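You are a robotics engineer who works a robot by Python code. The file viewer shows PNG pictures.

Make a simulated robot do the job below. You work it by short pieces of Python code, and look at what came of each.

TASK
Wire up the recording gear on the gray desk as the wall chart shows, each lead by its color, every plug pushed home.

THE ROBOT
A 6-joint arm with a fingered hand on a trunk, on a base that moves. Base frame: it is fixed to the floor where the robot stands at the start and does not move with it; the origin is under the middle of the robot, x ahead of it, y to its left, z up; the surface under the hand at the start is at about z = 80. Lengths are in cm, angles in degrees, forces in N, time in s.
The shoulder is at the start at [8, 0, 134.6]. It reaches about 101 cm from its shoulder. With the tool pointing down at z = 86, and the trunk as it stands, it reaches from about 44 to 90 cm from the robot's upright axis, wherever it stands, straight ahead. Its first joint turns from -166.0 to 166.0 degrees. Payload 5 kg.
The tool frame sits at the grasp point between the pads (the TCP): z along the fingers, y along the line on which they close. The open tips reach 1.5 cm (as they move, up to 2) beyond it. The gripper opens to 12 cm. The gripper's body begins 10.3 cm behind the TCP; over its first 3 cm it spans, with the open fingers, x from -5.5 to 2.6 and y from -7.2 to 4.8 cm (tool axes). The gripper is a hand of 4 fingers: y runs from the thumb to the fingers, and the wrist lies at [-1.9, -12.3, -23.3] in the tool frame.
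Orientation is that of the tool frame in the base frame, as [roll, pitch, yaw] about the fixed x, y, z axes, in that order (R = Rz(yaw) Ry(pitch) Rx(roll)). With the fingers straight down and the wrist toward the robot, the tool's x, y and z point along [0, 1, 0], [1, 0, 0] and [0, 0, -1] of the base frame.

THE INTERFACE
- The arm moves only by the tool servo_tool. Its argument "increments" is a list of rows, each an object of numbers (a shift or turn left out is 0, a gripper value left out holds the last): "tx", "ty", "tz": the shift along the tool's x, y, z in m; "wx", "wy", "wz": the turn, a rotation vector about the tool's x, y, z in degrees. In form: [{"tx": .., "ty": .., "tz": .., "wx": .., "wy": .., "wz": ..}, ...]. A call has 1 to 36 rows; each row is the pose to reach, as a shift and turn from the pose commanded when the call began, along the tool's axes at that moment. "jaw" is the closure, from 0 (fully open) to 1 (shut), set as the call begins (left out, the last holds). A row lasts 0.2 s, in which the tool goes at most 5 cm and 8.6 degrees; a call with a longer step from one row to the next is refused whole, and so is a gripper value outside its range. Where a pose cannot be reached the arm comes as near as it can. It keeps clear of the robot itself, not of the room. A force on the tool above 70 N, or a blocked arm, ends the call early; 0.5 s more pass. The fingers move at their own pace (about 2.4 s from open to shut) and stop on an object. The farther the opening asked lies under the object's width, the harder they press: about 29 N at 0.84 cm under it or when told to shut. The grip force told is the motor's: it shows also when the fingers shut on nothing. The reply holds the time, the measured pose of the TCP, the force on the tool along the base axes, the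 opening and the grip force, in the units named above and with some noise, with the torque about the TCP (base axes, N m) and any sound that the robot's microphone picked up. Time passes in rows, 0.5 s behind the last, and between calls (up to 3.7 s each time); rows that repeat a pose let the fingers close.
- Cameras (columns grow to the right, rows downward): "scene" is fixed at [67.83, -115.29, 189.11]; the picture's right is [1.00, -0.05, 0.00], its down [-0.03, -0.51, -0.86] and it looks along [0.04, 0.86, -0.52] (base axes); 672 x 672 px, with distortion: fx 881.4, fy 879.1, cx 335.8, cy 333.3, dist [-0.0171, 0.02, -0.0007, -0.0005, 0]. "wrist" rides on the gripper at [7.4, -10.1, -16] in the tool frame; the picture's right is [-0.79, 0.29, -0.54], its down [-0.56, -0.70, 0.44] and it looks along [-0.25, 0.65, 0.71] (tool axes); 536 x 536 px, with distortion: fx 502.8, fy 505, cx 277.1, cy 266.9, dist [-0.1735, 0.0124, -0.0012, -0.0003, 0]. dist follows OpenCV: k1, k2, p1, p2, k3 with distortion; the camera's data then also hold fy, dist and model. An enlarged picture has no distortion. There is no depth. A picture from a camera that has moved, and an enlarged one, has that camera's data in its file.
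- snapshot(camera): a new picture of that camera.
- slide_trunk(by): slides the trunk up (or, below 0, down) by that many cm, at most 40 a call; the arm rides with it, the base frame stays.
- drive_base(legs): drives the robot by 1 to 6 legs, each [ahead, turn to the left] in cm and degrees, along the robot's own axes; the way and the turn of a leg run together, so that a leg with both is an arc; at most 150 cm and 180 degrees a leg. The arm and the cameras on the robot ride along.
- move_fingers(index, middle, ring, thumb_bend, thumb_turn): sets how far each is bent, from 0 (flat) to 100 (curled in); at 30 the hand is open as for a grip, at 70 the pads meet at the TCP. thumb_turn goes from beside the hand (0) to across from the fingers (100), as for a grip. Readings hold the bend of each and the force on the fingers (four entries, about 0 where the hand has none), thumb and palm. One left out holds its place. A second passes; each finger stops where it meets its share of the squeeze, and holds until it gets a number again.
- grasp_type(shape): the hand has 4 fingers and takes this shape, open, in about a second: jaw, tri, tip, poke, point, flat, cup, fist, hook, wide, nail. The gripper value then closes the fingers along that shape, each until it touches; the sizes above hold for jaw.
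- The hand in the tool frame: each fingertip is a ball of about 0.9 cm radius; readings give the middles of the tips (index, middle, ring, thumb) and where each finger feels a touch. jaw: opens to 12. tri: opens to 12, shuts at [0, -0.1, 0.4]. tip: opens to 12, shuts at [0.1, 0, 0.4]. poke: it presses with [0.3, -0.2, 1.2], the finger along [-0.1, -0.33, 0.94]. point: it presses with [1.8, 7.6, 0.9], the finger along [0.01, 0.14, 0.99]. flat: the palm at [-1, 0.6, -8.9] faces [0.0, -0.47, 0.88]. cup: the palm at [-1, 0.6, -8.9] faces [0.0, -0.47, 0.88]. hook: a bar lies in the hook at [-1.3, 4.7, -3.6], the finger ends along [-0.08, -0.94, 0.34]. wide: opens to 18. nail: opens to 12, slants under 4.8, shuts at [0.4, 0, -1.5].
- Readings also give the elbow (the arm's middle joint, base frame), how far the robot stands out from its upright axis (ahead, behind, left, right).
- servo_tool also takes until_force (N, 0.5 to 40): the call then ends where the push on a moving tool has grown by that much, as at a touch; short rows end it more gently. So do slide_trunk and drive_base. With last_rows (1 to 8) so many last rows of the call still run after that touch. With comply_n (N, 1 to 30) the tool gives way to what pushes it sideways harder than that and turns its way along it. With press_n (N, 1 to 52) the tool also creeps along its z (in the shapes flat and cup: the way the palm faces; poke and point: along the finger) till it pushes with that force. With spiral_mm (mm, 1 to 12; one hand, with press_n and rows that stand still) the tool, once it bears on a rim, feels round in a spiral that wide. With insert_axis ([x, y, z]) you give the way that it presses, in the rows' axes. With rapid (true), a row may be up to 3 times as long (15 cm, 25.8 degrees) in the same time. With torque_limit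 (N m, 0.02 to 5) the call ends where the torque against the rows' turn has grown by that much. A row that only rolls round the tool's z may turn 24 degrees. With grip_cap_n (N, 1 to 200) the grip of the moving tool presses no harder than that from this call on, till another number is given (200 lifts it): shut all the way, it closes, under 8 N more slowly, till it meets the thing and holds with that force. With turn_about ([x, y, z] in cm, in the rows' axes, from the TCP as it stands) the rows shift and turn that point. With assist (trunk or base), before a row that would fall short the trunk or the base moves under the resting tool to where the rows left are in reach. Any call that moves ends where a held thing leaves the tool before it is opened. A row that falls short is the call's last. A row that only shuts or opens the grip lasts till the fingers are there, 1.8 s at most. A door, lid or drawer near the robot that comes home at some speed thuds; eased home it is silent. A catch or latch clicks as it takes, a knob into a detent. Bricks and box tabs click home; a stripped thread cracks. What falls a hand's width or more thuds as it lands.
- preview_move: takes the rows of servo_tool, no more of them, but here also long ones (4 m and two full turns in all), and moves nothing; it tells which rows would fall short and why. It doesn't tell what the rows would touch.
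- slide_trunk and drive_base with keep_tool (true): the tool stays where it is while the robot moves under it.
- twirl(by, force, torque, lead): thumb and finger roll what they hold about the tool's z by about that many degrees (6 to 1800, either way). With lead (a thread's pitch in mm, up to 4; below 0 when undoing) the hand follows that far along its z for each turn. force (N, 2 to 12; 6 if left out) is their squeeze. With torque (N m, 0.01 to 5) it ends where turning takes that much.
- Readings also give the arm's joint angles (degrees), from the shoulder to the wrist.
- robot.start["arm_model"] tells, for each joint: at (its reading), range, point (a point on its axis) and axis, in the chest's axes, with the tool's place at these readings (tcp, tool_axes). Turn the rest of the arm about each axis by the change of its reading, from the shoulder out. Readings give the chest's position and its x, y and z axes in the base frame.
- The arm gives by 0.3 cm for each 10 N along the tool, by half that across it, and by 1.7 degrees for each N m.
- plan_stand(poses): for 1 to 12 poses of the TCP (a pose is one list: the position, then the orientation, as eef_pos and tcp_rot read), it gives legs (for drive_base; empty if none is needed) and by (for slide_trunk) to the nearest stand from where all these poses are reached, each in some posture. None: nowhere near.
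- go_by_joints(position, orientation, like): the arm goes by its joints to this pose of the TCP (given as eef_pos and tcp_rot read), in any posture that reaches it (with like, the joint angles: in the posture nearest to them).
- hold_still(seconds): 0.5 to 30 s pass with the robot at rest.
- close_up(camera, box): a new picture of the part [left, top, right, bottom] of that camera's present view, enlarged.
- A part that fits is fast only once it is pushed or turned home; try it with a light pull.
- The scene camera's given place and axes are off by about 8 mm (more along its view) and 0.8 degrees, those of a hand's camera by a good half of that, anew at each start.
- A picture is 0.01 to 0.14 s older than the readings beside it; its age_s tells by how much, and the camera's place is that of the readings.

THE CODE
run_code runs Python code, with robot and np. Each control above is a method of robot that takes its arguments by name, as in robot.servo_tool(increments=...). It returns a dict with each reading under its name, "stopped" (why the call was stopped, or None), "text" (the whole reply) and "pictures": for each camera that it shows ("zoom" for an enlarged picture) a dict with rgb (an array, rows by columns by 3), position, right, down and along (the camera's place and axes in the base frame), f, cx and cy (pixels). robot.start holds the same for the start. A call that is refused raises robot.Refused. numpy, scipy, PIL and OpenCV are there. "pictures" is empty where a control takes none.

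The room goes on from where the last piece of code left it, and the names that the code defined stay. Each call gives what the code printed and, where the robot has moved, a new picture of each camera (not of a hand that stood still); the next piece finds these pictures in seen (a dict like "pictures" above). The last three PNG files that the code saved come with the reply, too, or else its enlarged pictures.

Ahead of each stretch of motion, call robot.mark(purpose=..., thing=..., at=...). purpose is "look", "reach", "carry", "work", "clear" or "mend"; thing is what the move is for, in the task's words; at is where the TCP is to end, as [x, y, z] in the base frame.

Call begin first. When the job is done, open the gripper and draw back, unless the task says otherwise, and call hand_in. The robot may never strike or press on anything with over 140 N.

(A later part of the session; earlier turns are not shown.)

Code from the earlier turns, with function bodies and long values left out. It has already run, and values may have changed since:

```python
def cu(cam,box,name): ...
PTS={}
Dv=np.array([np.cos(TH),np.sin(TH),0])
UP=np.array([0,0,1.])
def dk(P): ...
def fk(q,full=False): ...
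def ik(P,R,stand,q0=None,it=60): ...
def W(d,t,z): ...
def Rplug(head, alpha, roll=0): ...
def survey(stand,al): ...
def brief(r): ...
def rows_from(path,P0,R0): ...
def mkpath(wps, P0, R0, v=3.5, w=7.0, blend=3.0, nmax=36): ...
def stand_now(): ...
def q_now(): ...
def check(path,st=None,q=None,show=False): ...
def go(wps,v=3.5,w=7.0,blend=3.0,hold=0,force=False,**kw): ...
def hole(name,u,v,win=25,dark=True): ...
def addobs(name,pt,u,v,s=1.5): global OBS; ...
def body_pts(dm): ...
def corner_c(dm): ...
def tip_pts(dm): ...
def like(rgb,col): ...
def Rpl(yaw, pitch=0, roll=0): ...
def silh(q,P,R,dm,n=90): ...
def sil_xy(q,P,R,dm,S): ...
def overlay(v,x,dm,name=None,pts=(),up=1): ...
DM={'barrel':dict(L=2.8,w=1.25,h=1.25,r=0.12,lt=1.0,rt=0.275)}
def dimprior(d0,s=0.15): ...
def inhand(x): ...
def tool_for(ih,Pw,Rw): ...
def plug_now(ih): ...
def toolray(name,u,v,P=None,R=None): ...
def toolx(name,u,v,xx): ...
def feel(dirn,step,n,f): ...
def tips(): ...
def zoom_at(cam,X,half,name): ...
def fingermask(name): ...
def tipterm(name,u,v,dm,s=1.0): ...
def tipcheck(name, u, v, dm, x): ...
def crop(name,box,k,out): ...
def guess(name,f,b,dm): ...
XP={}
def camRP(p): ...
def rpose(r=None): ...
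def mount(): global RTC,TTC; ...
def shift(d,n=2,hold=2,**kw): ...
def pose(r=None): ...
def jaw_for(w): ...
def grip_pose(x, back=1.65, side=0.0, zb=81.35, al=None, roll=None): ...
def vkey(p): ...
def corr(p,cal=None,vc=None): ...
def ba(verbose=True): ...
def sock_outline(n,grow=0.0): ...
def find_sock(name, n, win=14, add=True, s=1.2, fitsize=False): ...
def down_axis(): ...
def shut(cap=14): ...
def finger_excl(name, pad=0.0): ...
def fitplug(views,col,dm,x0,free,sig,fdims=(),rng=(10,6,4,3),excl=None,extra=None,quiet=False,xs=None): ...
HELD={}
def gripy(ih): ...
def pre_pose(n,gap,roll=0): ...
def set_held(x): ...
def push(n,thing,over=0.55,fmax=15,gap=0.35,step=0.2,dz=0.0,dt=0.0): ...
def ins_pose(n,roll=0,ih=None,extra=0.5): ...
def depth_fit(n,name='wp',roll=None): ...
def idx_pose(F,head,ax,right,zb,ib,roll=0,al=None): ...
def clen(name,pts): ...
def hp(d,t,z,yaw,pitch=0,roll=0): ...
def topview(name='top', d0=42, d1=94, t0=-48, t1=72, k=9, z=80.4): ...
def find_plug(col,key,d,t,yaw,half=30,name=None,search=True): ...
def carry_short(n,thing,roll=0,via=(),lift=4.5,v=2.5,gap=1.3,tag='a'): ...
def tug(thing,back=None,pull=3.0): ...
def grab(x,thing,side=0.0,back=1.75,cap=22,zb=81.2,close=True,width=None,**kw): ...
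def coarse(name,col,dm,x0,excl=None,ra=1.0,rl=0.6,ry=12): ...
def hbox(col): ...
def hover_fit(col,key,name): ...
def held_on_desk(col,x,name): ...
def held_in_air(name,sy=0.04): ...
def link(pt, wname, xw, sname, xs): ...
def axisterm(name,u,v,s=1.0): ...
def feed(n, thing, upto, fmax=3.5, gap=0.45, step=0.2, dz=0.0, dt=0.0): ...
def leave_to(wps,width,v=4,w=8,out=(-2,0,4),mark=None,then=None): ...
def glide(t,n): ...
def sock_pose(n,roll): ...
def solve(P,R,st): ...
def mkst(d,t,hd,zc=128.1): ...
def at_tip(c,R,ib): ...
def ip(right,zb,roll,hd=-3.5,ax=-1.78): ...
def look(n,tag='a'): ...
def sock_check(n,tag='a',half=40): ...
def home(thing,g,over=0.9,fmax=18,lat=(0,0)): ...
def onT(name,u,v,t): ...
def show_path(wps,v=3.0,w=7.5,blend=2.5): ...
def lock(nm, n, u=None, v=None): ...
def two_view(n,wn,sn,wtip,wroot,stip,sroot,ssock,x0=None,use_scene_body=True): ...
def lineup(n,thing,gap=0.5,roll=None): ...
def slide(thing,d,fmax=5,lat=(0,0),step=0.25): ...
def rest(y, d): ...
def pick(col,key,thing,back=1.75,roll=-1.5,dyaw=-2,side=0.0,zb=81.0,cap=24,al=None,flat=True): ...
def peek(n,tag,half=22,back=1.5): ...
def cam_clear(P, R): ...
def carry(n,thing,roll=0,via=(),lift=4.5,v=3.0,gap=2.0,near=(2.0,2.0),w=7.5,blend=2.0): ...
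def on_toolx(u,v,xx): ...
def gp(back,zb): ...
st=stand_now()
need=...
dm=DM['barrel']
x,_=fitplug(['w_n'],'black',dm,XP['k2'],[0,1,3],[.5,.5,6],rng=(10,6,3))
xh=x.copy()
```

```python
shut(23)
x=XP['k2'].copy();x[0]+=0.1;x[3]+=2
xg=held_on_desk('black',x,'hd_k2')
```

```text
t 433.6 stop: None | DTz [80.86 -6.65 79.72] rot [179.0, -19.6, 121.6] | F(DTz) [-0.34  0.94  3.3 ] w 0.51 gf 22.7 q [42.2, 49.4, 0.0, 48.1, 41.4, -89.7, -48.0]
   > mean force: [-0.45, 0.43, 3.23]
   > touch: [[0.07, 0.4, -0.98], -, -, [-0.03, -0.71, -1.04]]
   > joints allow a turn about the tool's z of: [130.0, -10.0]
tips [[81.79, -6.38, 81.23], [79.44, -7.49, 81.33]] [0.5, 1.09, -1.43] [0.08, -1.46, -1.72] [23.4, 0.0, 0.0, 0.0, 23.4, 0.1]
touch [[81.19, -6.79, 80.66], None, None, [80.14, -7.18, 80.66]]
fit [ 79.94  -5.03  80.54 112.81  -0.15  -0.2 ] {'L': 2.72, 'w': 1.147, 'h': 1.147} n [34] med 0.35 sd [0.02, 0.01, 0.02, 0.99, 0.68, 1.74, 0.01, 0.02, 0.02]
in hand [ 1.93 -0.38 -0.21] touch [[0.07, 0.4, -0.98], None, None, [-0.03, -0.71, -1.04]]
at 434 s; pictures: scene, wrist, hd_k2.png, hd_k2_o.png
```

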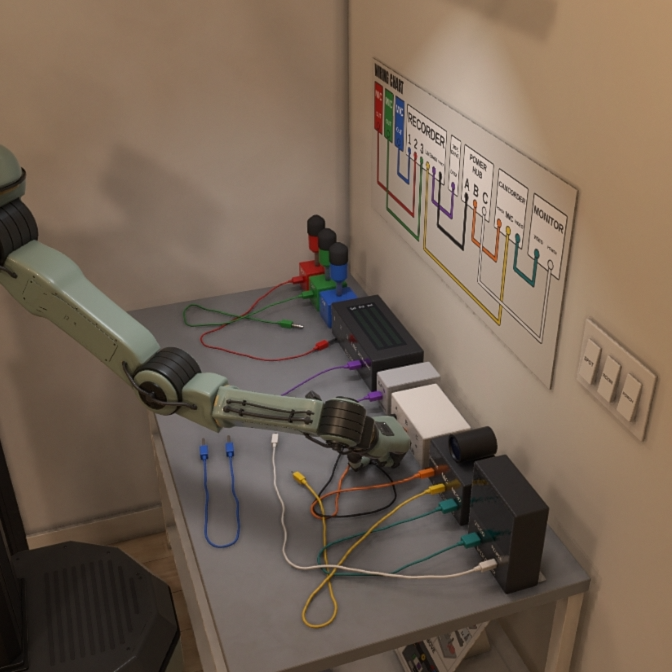

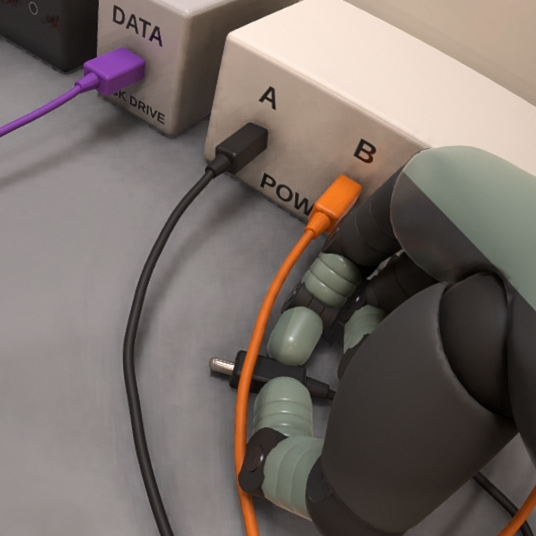

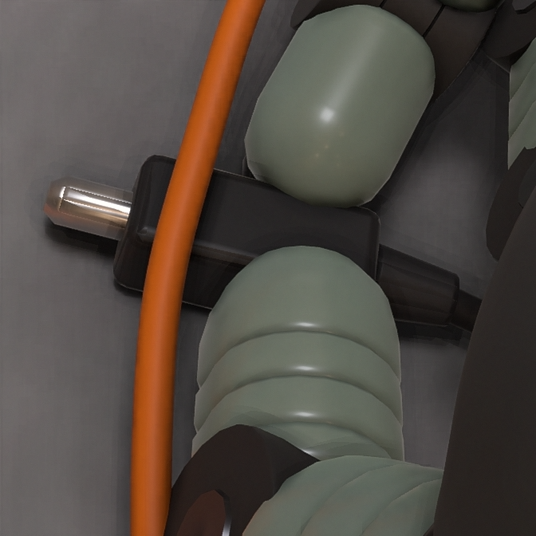

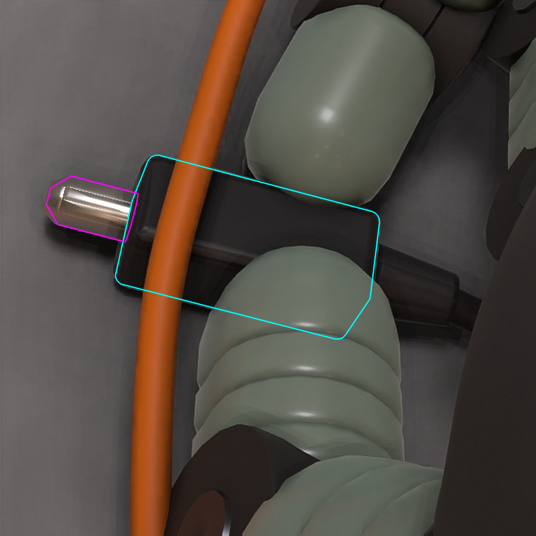

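```python
P0,R0=pose();u=Rpl(106)[:,0]
Pt,Rt=pre_pose('POW',1.8,22)
Pb=P0-3.4*u+0.25*UP
xb=plug_now(HELD['ih']);fb=dk(W(*xb[:3])-3.6*u)
wps=[(Pb,R0),hp(fb[0]-0.5,fb[1]+0.3,84.5,100,4,0),hp(78,0,87.5,70,6,6),hp(79.5,11,87,25,4,16),(Pt-2*Dv+[0,0,1.8],Rt),(Pt,Rt)]
show_path(wps,v=2.0,w=7,blend=1.0)
```

```text
[80.9 -7.1 79.7] [ 42.  50.  46.  41. -89. -49.] 0.02 wr [ 71.  -19.6 100.8] cam [70.5 -8.2 97.1] el [ 46.   4. 101.]
[81.5 -9.8 80.5] [ 44.  56.  35.  42. -86. -52.] 0.02 wr [ 71.4 -22.2 101.5] cam [ 71.1 -10.7  97.9] el [ 47.   2. 104.]
[80.7 -9.3 83.6] [ 45.  48.  56.  41. -90. -32.] 0.0 wr [ 68.4 -20.5 104.2] cam [ 70.6  -9.  101.3] el [ 45.   4. 100.]
[79.3 -6.  84.9] [ 43.  39.  76.  35. -93. -13.] 0.0 wr [ 65.8 -14.9 105.8] cam [ 70.3  -4.  103. ] el [42.  7. 95.]
[77.9 -2.6 86.1] [ 40.  33.  92.  28. -95.   3.] 0.01 wr [ 63.7  -9.  107.5] cam [ 70.2   0.8 104.6] el [41. 11. 92.]
[77.5  0.9 86.4] [ 35.  28. 101.  19. -97.  19.] 0.01 wr [ 63.2  -2.8 108.3] cam [ 71.6   5.3 105.3] el [40. 14. 90.]
[77.7  4.4 86.2] [  28.   25.  107.    8. -100.   35.] 0.01 wr [ 63.8   3.4 108.7] cam [ 73.7   9.5 105.5] el [40. 17. 89.]
[77.8  8.  86.1] [  21.   24.  111.   -2. -104.   51.] 0.01 wr [ 65.    9.3 109.2] cam [ 75.9  13.2 105.7] el [40. 19. 88.]
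[78.6 11.4 85.8] [  14.   25.  110.  -11. -109.   65.] 0.01 wr [ 67.4  14.6 109.5] cam [ 78.7  16.1 105.5] el [41. 22. 88.]
[80.9 14.4 85. ] [   9.   28.  103.  -17. -112.   80.] 0.01 wr [ 71.5  18.7 109.4] cam [ 82.7  18.2 104.9] el [44. 23. 90.]
[83.3 16.8 84. ] [   5.   32.   95.  -19. -113.   92.] 0.0 wr [ 75.5  21.8 108.7] cam [ 86.3  19.5 103.9] el [46. 25. 91.]
[84.8 16.9 82.6] [   5.   33.   91.  -19. -110.   93.] 0.0 wr [ 77.   21.8 107.4] cam [ 87.8  19.6 102.6] el [47. 25. 92.]
[84.8 16.9 82.6] [   5.   33.   91.  -19. -110.   93.] 0.0 wr [ 77.   21.8 107.4] cam [ 87.8  19.6 102.6] el [47. 25. 92.]
23
at 434 s; pictures: none, as the robot has not moved
```

```python
wps=[(Pb,R0),hp(fb[0]-0.5,fb[1]+0.3,84.5,100,4,0),hp(80,0,87.3,65,8,6),hp(82.5,11,87,22,8,16),(Pt-1.5*Dv+[0,0,1.8],Rt),(Pt,Rt)]
robot.mark(purpose='carry',thing='black lead, recorder POWER',at=[float(a) for a in Pt])
r=go(wps,v=2.0,w=7,blend=1.0,hold=1);tips()
wn,sn=peek('POW','a')
```

```text
t 438.6 stop: None | DTz [84.82 16.83 82.44] rot [-158.2, -15.4, 1.7] | F(DTz) [ 0.72 -0.74 -0.2 ] w 0.48 gf 23.2 q [4.5, 32.8, 0.0, 90.8, -18.8, -110.2, 93.3]
   > touch: [[0.14, 0.54, -0.89], -, -, [0.1, -0.76, -1.06]]
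   > joints allow a turn about the tool's z of: [10.0, -220.0]
tips [[84.61, 15.26, 83.35], [84.49, 17.47, 84.32]] [0.5, 1.09, -1.43] [0.08, -1.27, -1.69] [21.6, 0.0, 0.0, 0.1, 21.2, 0.1]
touch [[84.54, 16.02, 82.97], None, None, [84.64, 17.18, 83.58]]
rigid [86.57 16.61 83.16 -0.12  0.   21.86]
at 439 s; pictures: scene, wrist, sc_POWa.png, air_POWa_o.png, sc_POWa_o.png
```

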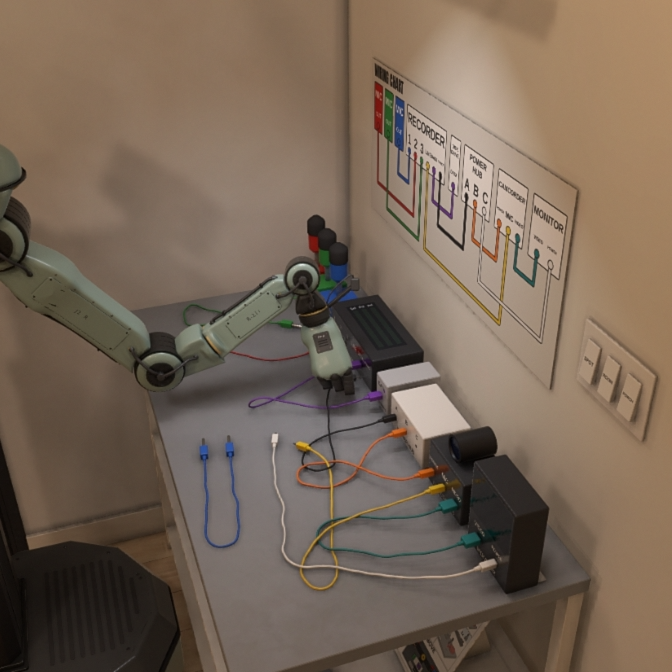

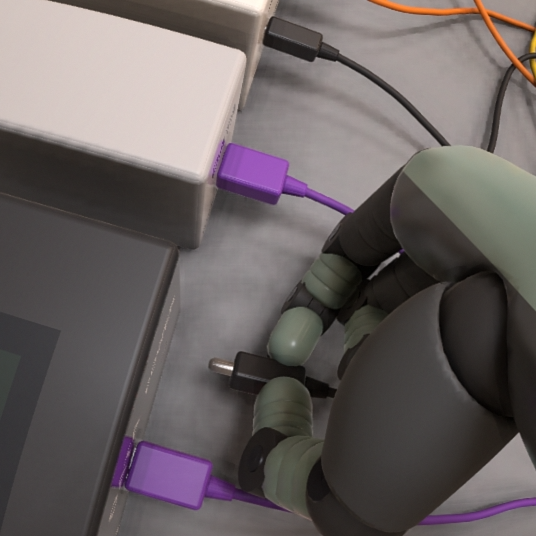

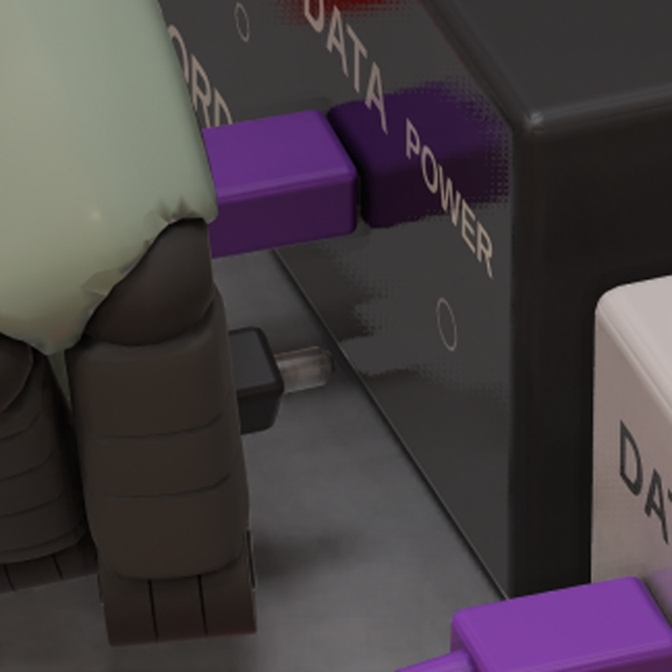

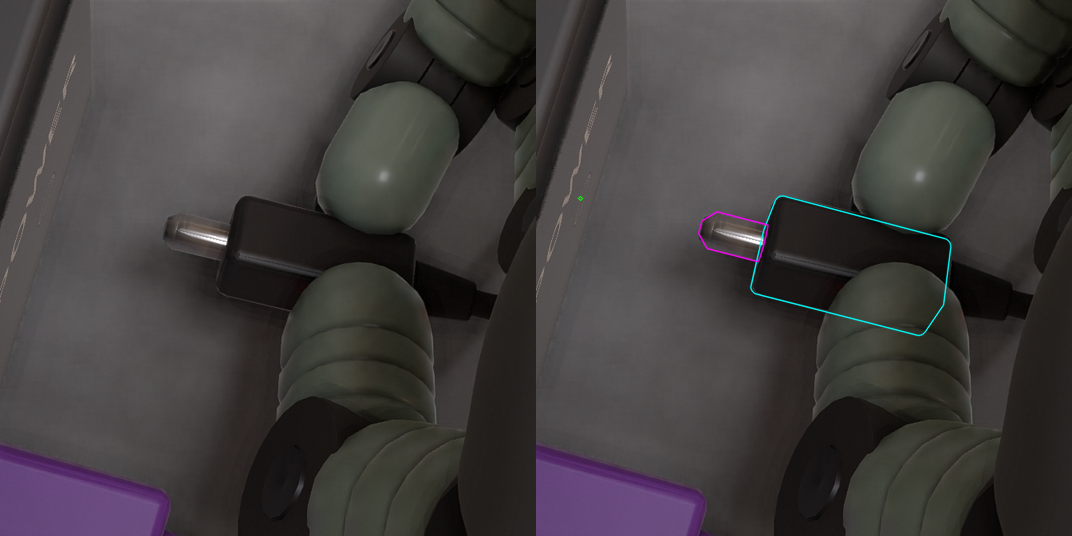

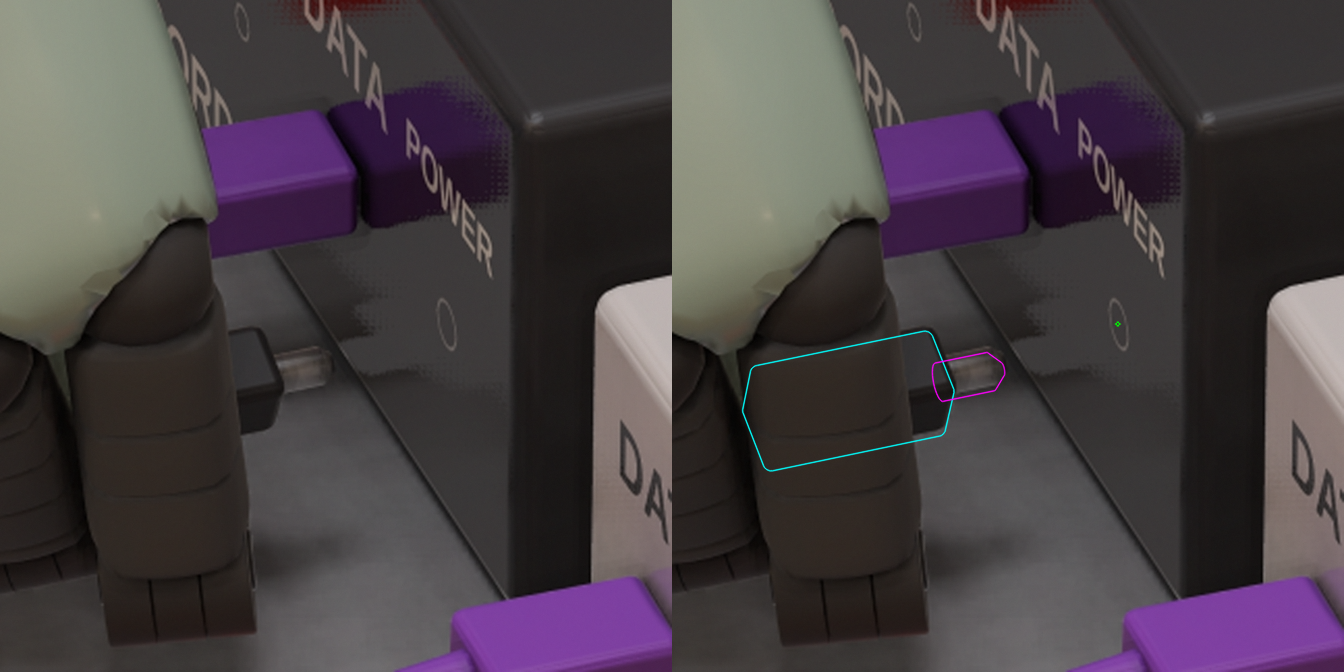

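```python
xg=two_view('POW',wn,sn,(182,236),None,(315,368.5),(283,373),(446.5,324.5))
r,g=feed('POW','black lead, recorder POWER',0.3,fmax=4)
wn,sn=peek('POW','b')
```

```text
scene offset [1.2  0.98]
fit [86.59 16.63 83.27  1.3  -4.7  19.2 ] {} n [45] med 0.62 sd [0.01, 0.01, 0.02, 0.63, 1.58, 1.59]
resid [-1.1 -1.9 -1.9  0.1  0.1 -0.5] tip [87.54 16.65 83.19] socket [89.28 16.67 83.48]
t 441.6 stop: stopped in row 11: the force on the tool changed by as much as was asked; the commanded pose now lies on the row's line, as far along as the tool got | DTz [87.03 16.92 82.44] rot [-156.5, -19.6, 0.0] | F(DTz) [ 1.21 -1.52  1.5 ] w 0.45 gf 22.6 q [4.4, 32.8, 0.0, 89.8, -17.8, -105.2, 96.7]
   > touch: [[0.11, 0.54, -0.92], -, -, [-0.08, -0.72, -1.04]]
   > joints allow a turn about the tool's z of: [20.0, -240.0]
   > stopped in row 11: the force on the tool changed by as much as was asked; the commanded pose now lies on the row's line, as far along as the tool got
plug if rigid [88.69 16.71 83.51  0.2  -0.13 19.54] socket [89.28 16.67 83.48] gap 0.59
rigid [88.69 16.71 83.51  0.2  -0.13 19.54]
at 442 s; pictures: scene, wrist, sc_POWb.png, air_POWb_o.png, sc_POWb_o.png
```

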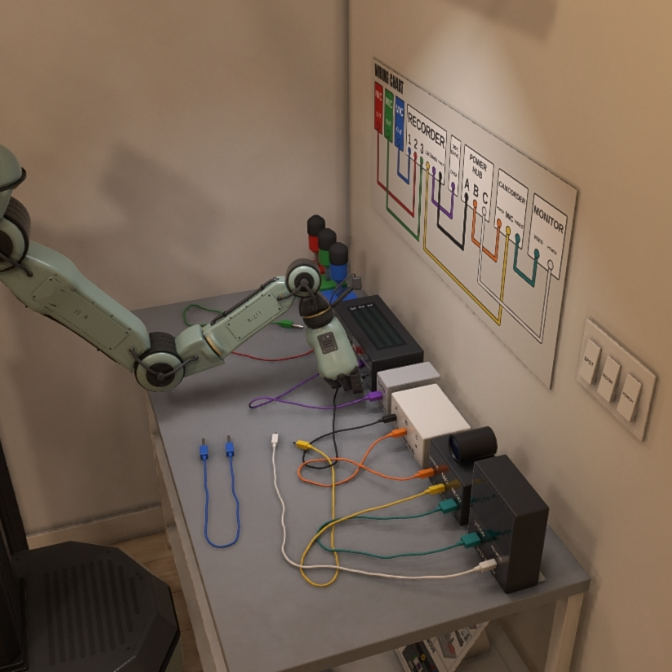

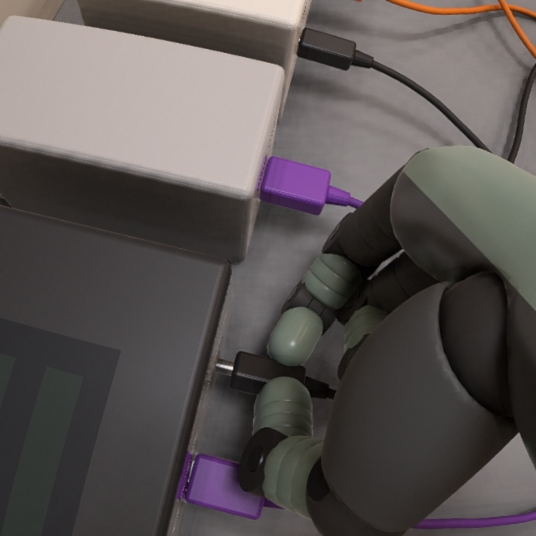

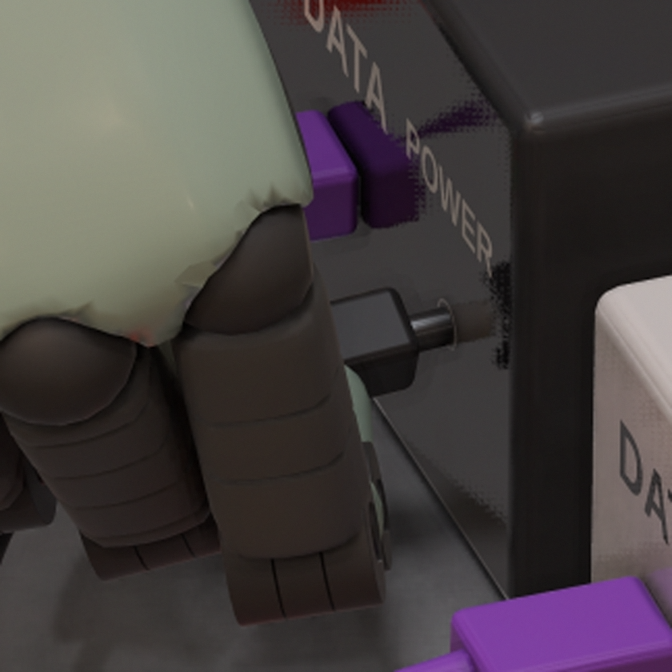

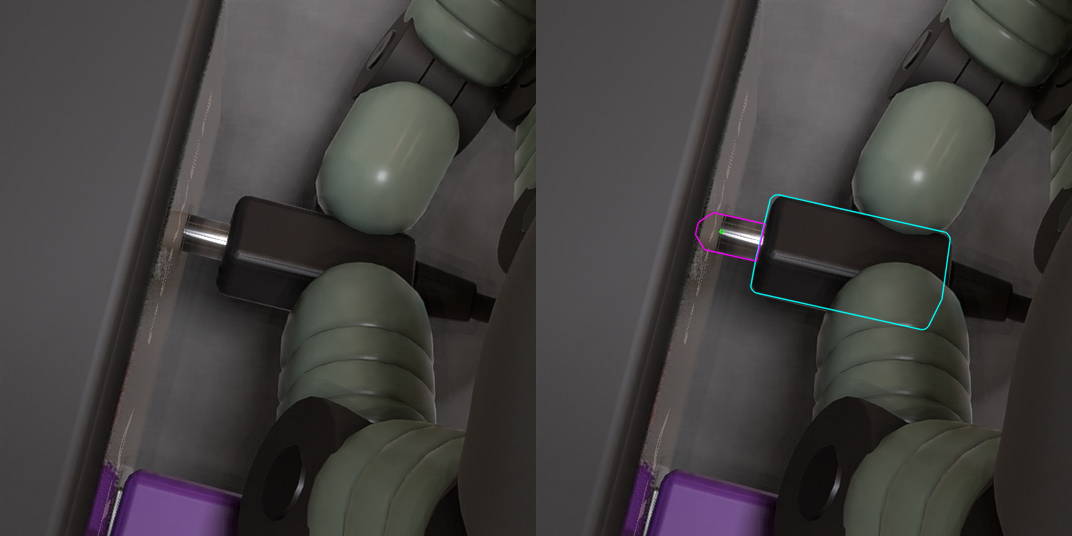

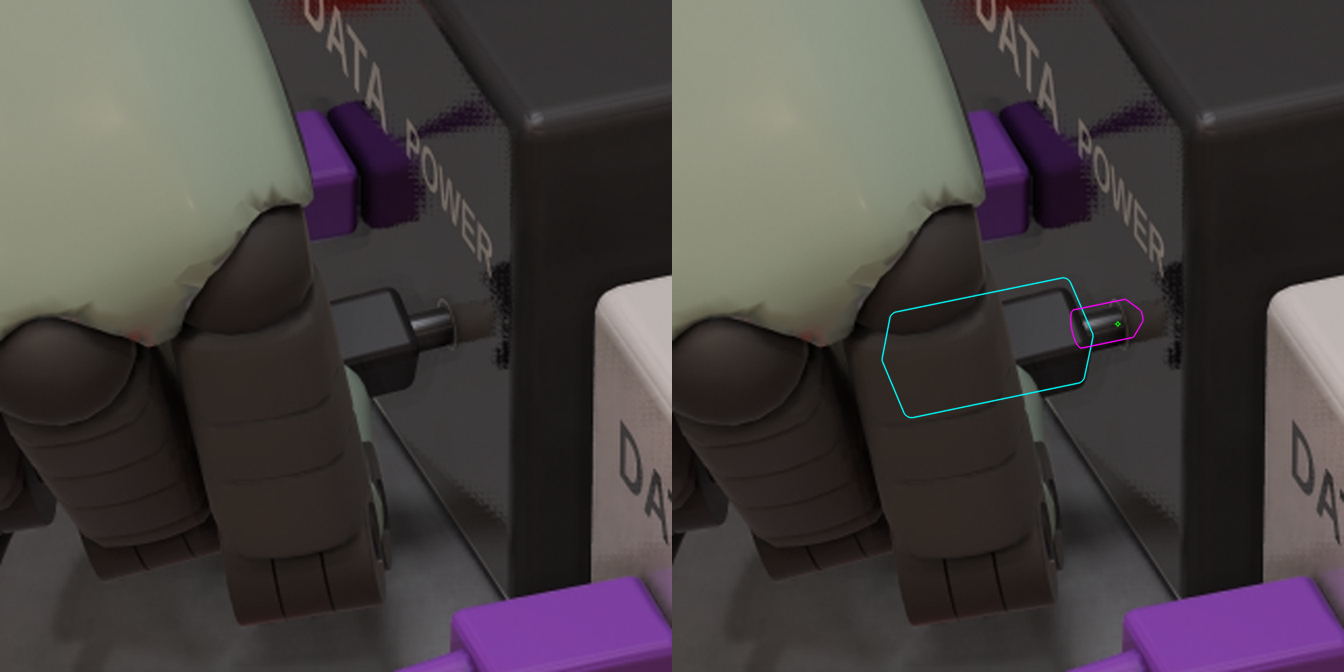

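```python
ok=home('black lead, recorder POWER',0.62,over=1.0,fmax=15,lat=(-0.03,0.08))
zoom_at('scene',PTS['POW']-1.5*Dv,22,'sc');cu('wrist',[90,330,300,536],'wp')
if ok:
    r=tug('black lead');tips();print(plug_now(HELD['ih']))
topview(k=13,d0=52,d1=92,t0=-46,t1=30)
```

```text
t 444.1 stop: stopped in row 9: the force on the tool changed by as much as was asked; the commanded pose now lies on the row's line, as far along as the tool got | DTz [87.81 16.88 82.59] rot [-156.5, -19.5, -0.2] | F(DTz) [-4.76 -0.55  3.  ] w 0.46 gf 22.9 q [4.3, 34.1, 0.0, 87.5, -17.7, -104.6, 97.2]
   > touch: [[0.21, 0.5, -0.99], -, -, [-0.02, -0.6, -1.15]]
   > joints allow a turn about the tool's z of: [20.0, -250.0]
   > heard: snap
   > stopped in row 9: the force on the tool changed by as much as was asked; the commanded pose now lies on the row's line, as far along as the tool got
tips [[87.54, 15.26, 83.59], [87.36, 17.6, 84.6]] [0.5, 1.09, -1.43] [0.03, -1.41, -1.68] [21.9, 0.0, 0.0, 0.1, 22.2, 0.0]
touch [[87.54, 16.01, 83.34], None, None, [87.42, 17.03, 83.82]]
plug if rigid [89.55 16.58 83.68  0.03 -0.21 19.64]
t 445.1 stop: None | DTz [87.61 16.88 82.48] rot [-156.5, -19.3, -0.1] | F(DTz) [ 3.84 -0.43  0.  ] w 0.45 gf 23.1 q [4.4, 33.9, 0.0, 88.1, -17.7, -104.9, 96.9]
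   > mean force: [3.97, 1.2, 0.26]
   > touch: [[0.3, 0.42, -0.97], -, -, [-0.02, -0.7, -1.18]]
   > joints allow a turn about the tool's z of: [20.0, -250.0]
tips [[87.35, 15.33, 83.5], [87.21, 17.67, 84.56]] [0.5, 1.09, -1.43] [0.08, -1.43, -1.71] [21.0, 0.0, 0.1, 0.0, 21.0, 0.0]
touch [[87.45, 16.14, 83.29], None, None, [87.23, 17.19, 83.79]]
[89.36 16.66 83.58  0.15 -0.41 19.72]
at 445 s; pictures: scene, wrist, sc.png, wp.png, top.png
```

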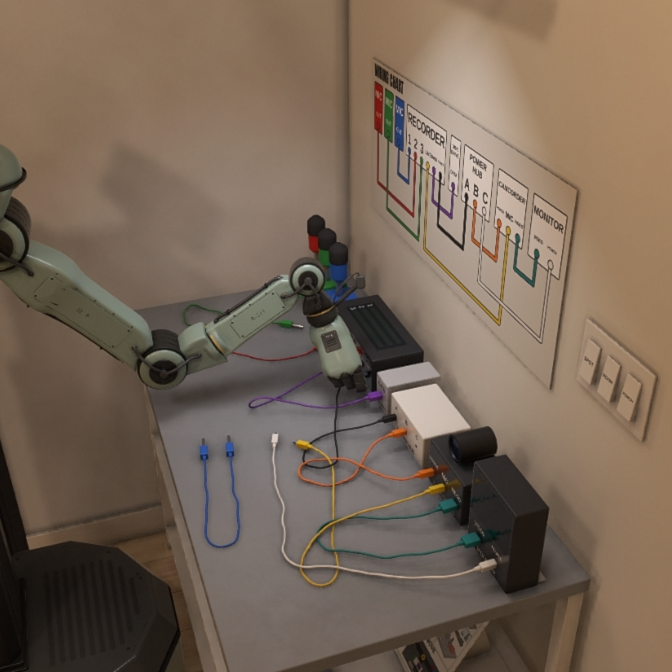

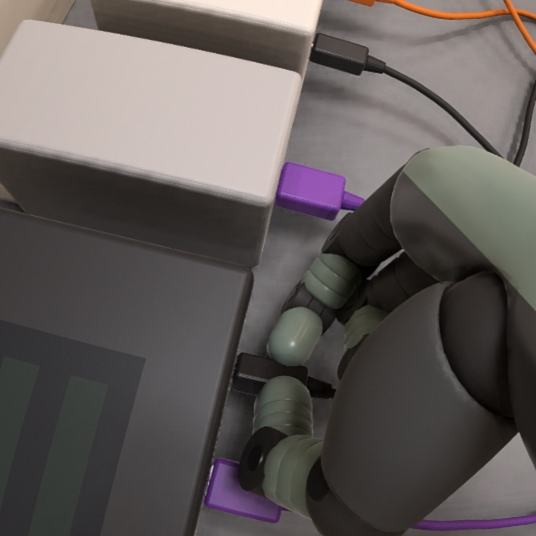

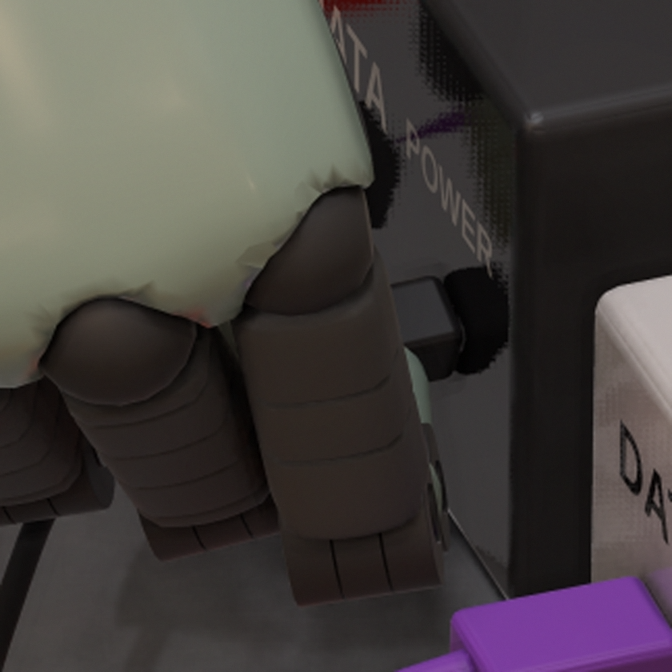

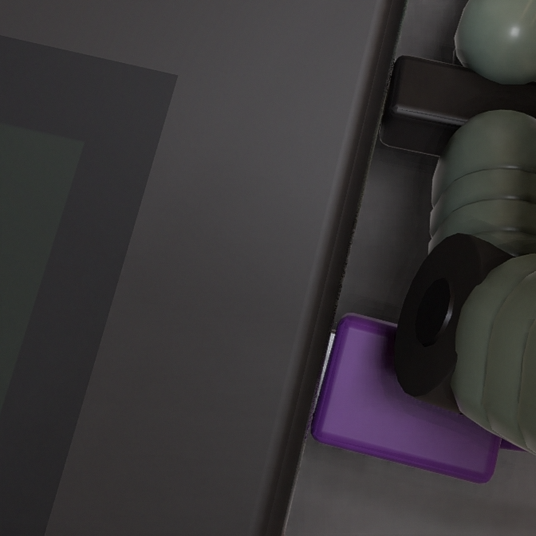

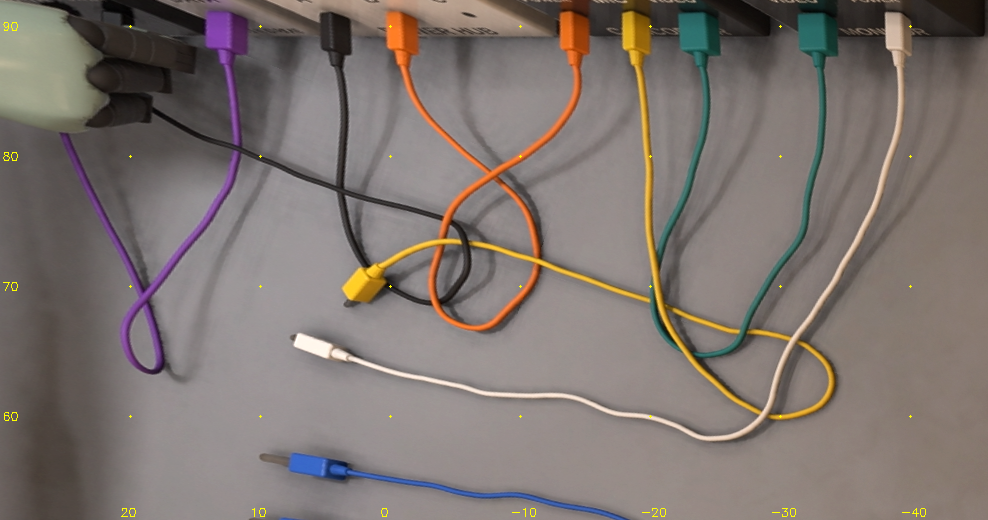

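```python
zoom_at('scene',W(70,0,80.8),30,'s_y2');dm=DM['mini']
x0=np.array([68.6,2.2,80.6,135,-10,0])
x1=coarse('s_y2','yellow',dm,x0,ra=1.5,rl=1.5)
x,_=fitplug(['s_y2'],'yellow',dm,x1,[0,1,2,3,4,5],[.7,.7,.3,10,8,10],rng=(14,10,6,3));overlay('s_y2',x,dm);XP['y2']=x
print('tip',dk(W(*x[:3])+Rpl(*x[3:])@[dm['lt'],0,0]))
```

```text
fit [ 69.19   2.3   80.71 122.09 -14.22  -1.31] {} n [77] med 0.34 sd [0.08, 0.31, 0.25, 0.77, 0.62, 1.85]
tip [68.47  3.44 80.37]
at 445 s; pictures: s_y2.png, s_y2_o.png
```

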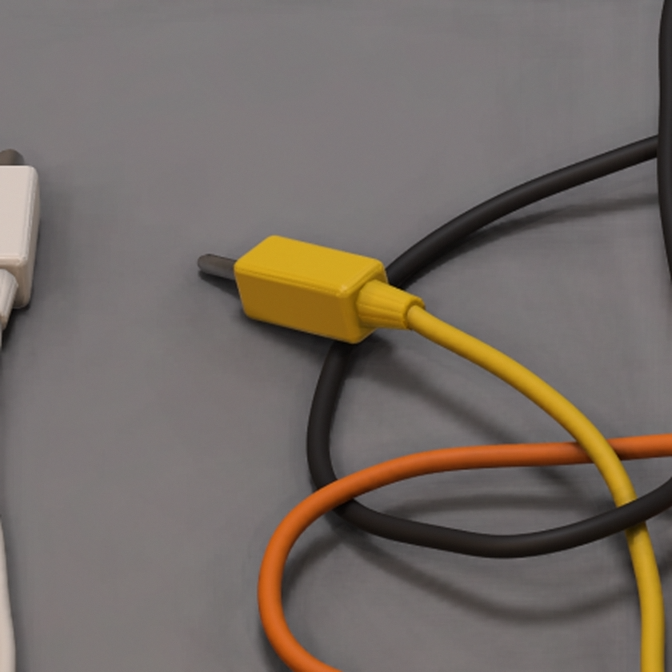

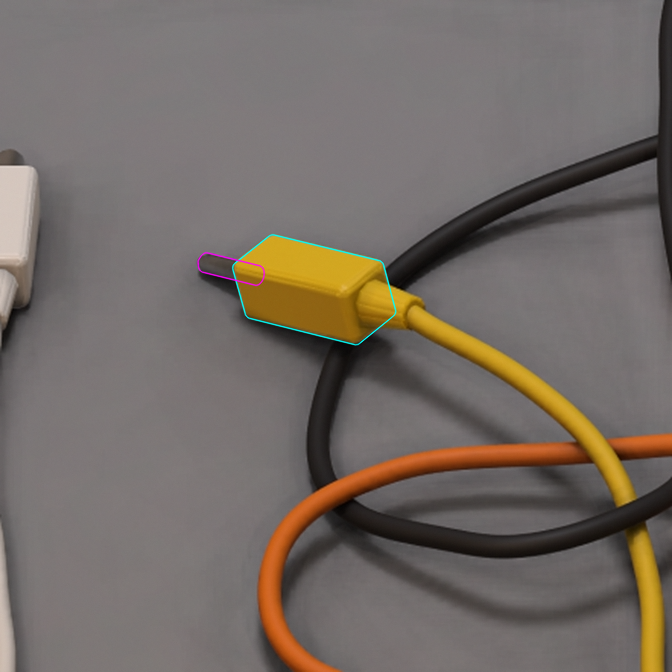

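```python
x,_=fitplug(['s_y2'],'yellow',dm,XP['y2'],[0,1,2,3,4,5],[.7,.7,.3,10,8,10],rng=(6,3),extra=rest);XP['y2']=x
st=stand_now()
xg1=find_plug('green','g1',81,45.5,-25)
need={'y2':grip_pose(x,1.9,0,81.5,al=11,roll=0),'y2h':grip_pose(x,1.9,0,85.5,al=11,roll=0),'g1':grip_pose(xg1,1.9,0,83.3,roll=0),'LINE':sock_pose('LINE',-16),'C':sock_pose('C',10),'R1':sock_pose('R1',-16),'MB':sock_pose('MB',10)}
for dz in(0,6,9,12):
    s=(st[0],st[1],st[2],st[3]+dz);print('dz',dz)
    for k,(P,R) in need.items():
        q,e,ps=solve(P,R,s);print('  ',k,q.round(0),round(e,1),'elbow',dk(ps[2]).round(0),'wr',dk(ps[4]).round(0))
```

```text
fit [ 69.26   2.52  80.53 122.26 -14.12  -1.46] {} n [77] med 0.34 sd [0.01, 0.03, 0.02, 0.73, 0.61, 1.87]
fit [ 81.35  46.8   80.69 -37.83   0.     0.  ] {} n [72] med 0.24 sd [0.02, 0.02, 0.92]
dz 0
   y2 [  42.   31.   86.   41. -110.  -54.] 0.0 elbow [40. 11. 91.] wr [ 63. -11. 102.]
   y2h [  42.   33.   89.   43. -114.  -50.] 0.0 elbow [40. 10. 92.] wr [ 63. -11. 106.]
   g1 [ -33.   52.   47.  -35. -115.  153.] 6.2 elbow [ 51.  45. 102.] wr [ 80.  64. 103.]
   LINE [-16.  33.  76. -57. -97.  95.] 0.0 elbow [46. 34. 92.] wr [79. 42. 99.]
   C [ 25.  43.  69. -17. -84.  70.] 0.0 elbow [49. 14. 96.] wr [ 79.  -1. 105.]
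   R1 [ -27.   41.   61.  -58. -103.  107.] 0.0 elbow [48. 40. 96.] wr [79. 55. 99.]
   MB [ -27.   43.   68.  -34. -106.  114.] 0.0 elbow [49. 40. 97.] wr [ 79.  55. 105.]
dz 6
   y2 [  42.   28.   79.   40. -103.  -60.] 0.0 elbow [39. 12. 96.] wr [ 63. -11. 102.]
   y2h [  42.   30.   84.   41. -108.  -56.] 0.0 elbow [39. 11. 96.] wr [ 63. -11. 106.]
   g1 [ -33.   53.   34.  -31. -115.  160.] 0.5 elbow [ 51.  45. 108.] wr [ 80.  63. 103.]
   LINE [-16.  32.  68. -56. -92. 103.] 0.0 elbow [46. 33. 97.] wr [79. 42. 99.]
   C [ 25.  41.  62. -18. -76.  72.] 0.0 elbow [ 48.  14. 101.] wr [ 79.  -1. 105.]
   R1 [-27.  41.  52. -56. -98. 115.] 0.0 elbow [ 48.  40. 102.] wr [79. 55. 99.]
   MB [-27.  41.  62. -33. -99. 118.] 0.0 elbow [ 48.  40. 101.] wr [ 79.  55. 105.]
dz 9
   y2 [ 42.  28.  75.  39. -99. -63.] 0.0 elbow [38. 12. 98.] wr [ 63. -11. 102.]
   y2h [  42.   29.   80.   40. -104.  -59.] 0.0 elbow [39. 11. 99.] wr [ 63. -11. 106.]
   g1 [ -33.   57.   22.  -29. -108.  165.] 0.0 elbow [ 52.  46. 114.] wr [ 80.  63. 103.]
   LINE [-16.  32.  63. -56. -89. 107.] 0.0 elbow [ 46.  33. 100.] wr [79. 42. 99.]
   C [ 25.  40.  58. -18. -71.  74.] 0.0 elbow [ 48.  14. 104.] wr [ 79.  -1. 105.]
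   R1 [-27.  42.  45. -56. -94. 120.] 0.0 elbow [ 48.  40. 105.] wr [79. 55. 99.]
   MB [-27.  41.  58. -33. -95. 121.] 0.0 elbow [ 48.  40. 104.] wr [ 79.  55. 105.]
dz 12
   y2 [ 42.  27.  71.  39. -96. -66.] 0.0 elbow [ 38.  12. 101.] wr [ 63. -11. 102.]
   y2h [  42.   28.   77.   39. -101.  -62.] 0.0 elbow [ 38.  12. 102.] wr [ 63. -11. 106.]
   g1 [ -33.   56.   18.  -28. -104.  167.] 0.9 elbow [ 54.  47. 121.] wr [ 79.  63. 103.]
   LINE [-16.  32.  57. -56. -86. 111.] 0.0 elbow [ 46.  33. 103.] wr [79. 42. 99.]
   C [ 25.  40.  53. -19. -66.  76.] 0.0 elbow [ 48.  14. 107.] wr [ 79.  -1. 105.]
   R1 [-27.  44.  36. -56. -91. 126.] 0.0 elbow [ 49.  41. 109.] wr [79. 55. 99.]
   MB [-27.  41.  52. -32. -90. 124.] 0.0 elbow [ 48.  40. 107.] wr [ 79.  55. 105.]
at 445 s; pictures: s_g1.png, s_g1_o.png
```

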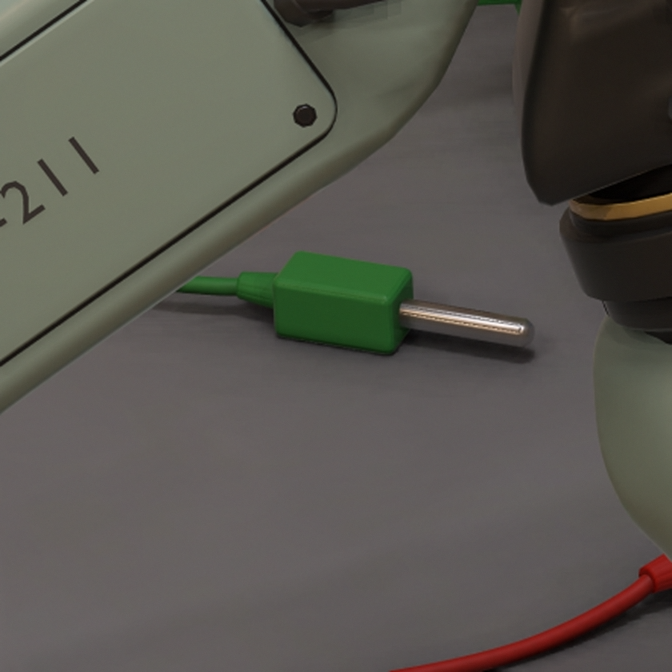

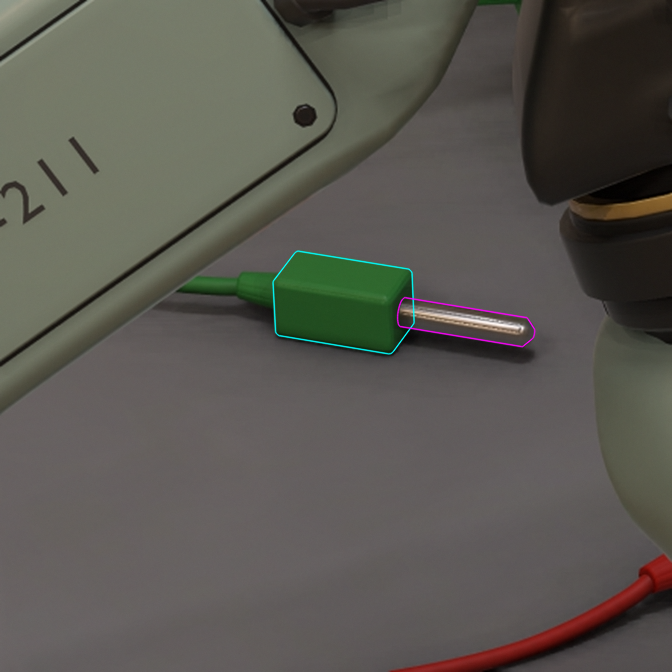

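```python
x=XP['y2'];xh=x.copy();xh[3]-=2
Ph,Rh=grip_pose(xh,1.9,0,83.8,al=11,roll=0)
r=leave_to([(W(79,11,87.5),Rplug(40,20,10))],2.1,out=(-2.5,0,3.5),mark='yellow lead')
robot.mark(purpose='reach',thing='yellow lead',at=[float(a) for a in Ph])
r=brief(robot.slide_trunk(by=8,keep_tool=True))
r=go([(Ph+[0,0,2.0],Rh),(Ph,Rh)],v=3,w=8,blend=1.2,hold=1);tips()
dm=DM['mini'];zoom_at('wrist',W(*x[:3])-Rpl(x[3])@[1.0,0,0],100,'h_y2');ex=finger_excl('h_y2');zoom_at('scene',W(70,0,81.3),30,'s_y2b')
y,_=fitplug(['h_y2','s_y2'],'yellow',dm,x,[0,1,2,3,4,5],[.3,.3,.1,3,3,3],rng=(14,10,6,3),excl=ex,extra=rest);overlay('h_y2',y,dm);print(y-x)
```

```text
t 446.6 stop: None | DTz [87.58 16.94 82.64] rot [-156.5, -19.9, -0.1] | F(DTz) [ 0.61  0.65 -0.3 ] w 2.3 gf 0.0 q [4.3, 33.5, 0.0, 88.7, -17.9, -104.7, 97.0]
   > mean force: [1.4, 0.37, 0.17]
   > joints allow a turn about the tool's z of: [20.0, -250.0]
t 449.1 stop: None | DTz [79.03 10.89 87.51] rot [-169.2, -19.1, 53.1] | F(DTz) [-0.11 -0.7  -0.5 ] w 2.18 gf 0.0 q [18.7, 25.8, 0.0, 110.5, -0.3, -104.2, 38.5]
   > joints allow a turn about the tool's z of: [20.0, -130.0]
t 450.9 stop: None | DTz [79.15 10.92 87.34] rot [-169.4, -19.1, 53.2] | F(DTz) [-0.12 -0.38 -0.5 ] w 2.18 gf 0.2 q [18.7, 19.5, 0.0, 104.7, -0.4, -92.1, 38.6]
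t 453.9 stop: None | DTz [70.31  0.85 82.2 ] rot [179.6, -11.2, 137.3] | F(DTz) [ 0.8  -0.45 -0.6 ] w 2.18 gf 0.1 q [41.7, 28.2, 0.0, 79.9, 39.8, -102.5, -58.2]
   > joints allow a turn about the tool's z of: [130.0, -40.0]
tips [[71.98, 1.86, 83.65], [68.47, -0.41, 83.85]] [0.42, 2.03, -1.44] [0.29, -2.15, -1.7] [0.0, 0.1, 0.0, 0.1, 0.0, 0.1]
fit [ 69.23   2.5   80.53 122.87 -14.3   -0.51] {} n [61, 77] med 0.55 sd [0.01, 0.01, 0.01, 0.58, 0.56, 1.54]
[-0.02 -0.02  0.    0.61 -0.18  0.96]
at 454 s; pictures: scene, wrist, h_y2.png, s_y2b.png, h_y2_o.png
```

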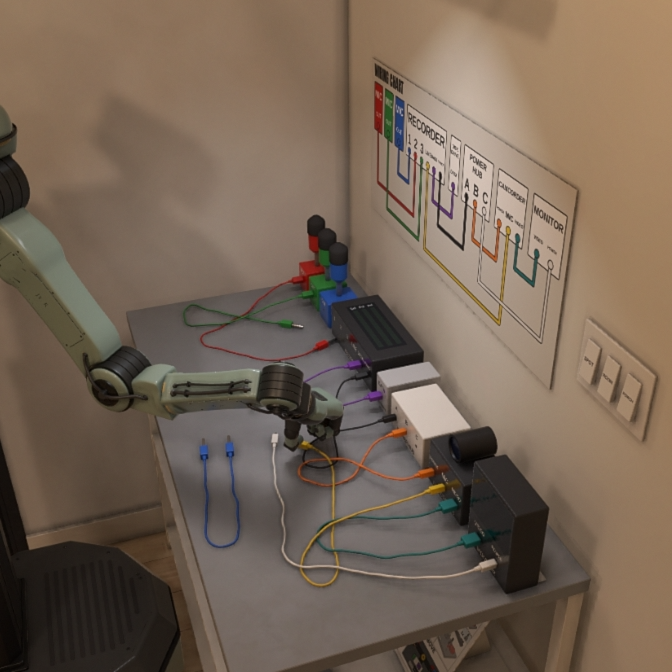

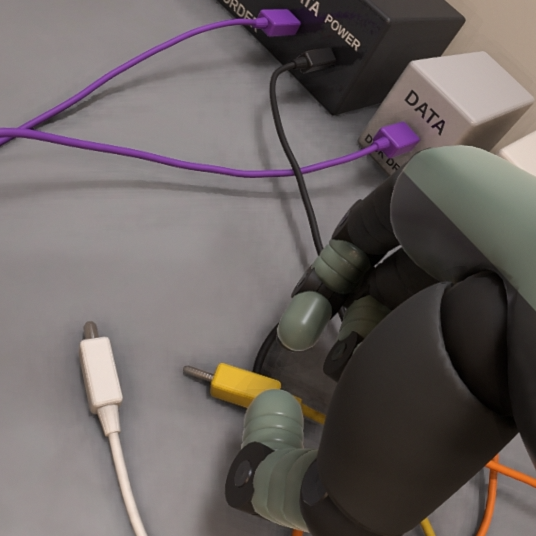

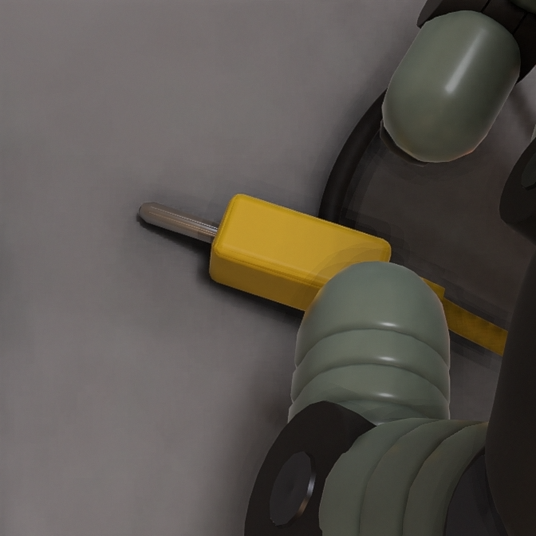

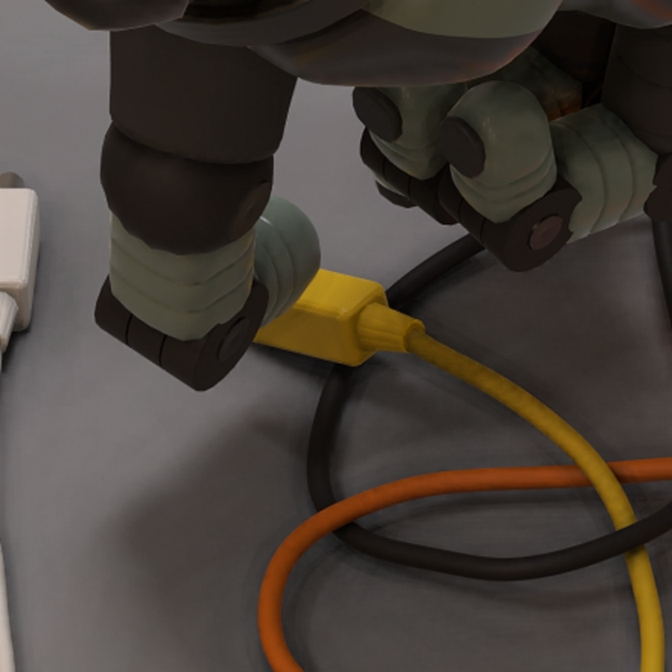

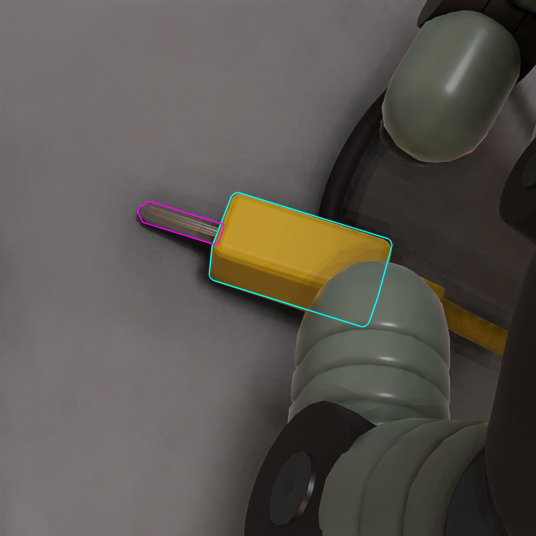

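```python
XP['y2']=y;x=y
xh=x.copy();xh[3]-=2;xh[:3]=dk(W(*x[:3])+Rpl(x[3])@[-1.85,0,0])
Pg,Rg=grip_pose(xh,0,0,81.45,al=11,roll=-0.5);P0,R0=pose()
robot.mark(purpose='reach',thing='yellow lead',at=[float(a) for a in Pg])
Pm=Pg.copy();Pm[2]+=1.5
r=go([(Pm,Rg),(Pg,Rg)],v=0.6,blend=0.4,until_force=3);tips()
cu('wrist',[170,280,370,480],'w_n')
```

```text
t 455.5 stop: None | DTz [70.38  1.16 79.89] rot [179.4, -11.0, 137.7] | F(DTz) [0.69 0.21 0.2 ] w 2.18 gf 0.1 q [41.6, 27.2, 0.0, 77.7, 39.6, -99.8, -60.7]
   > joints allow a turn about the tool's z of: [140.0, -60.0]
tips [[71.94, 2.23, 81.34], [68.44, -0.06, 81.53]] [0.42, 2.03, -1.44] [0.29, -2.15, -1.7] [0.1, 0.0, 0.1, 0.1, 0.1, 0.1]
at 456 s; pictures: scene, wrist, w_n.png
```

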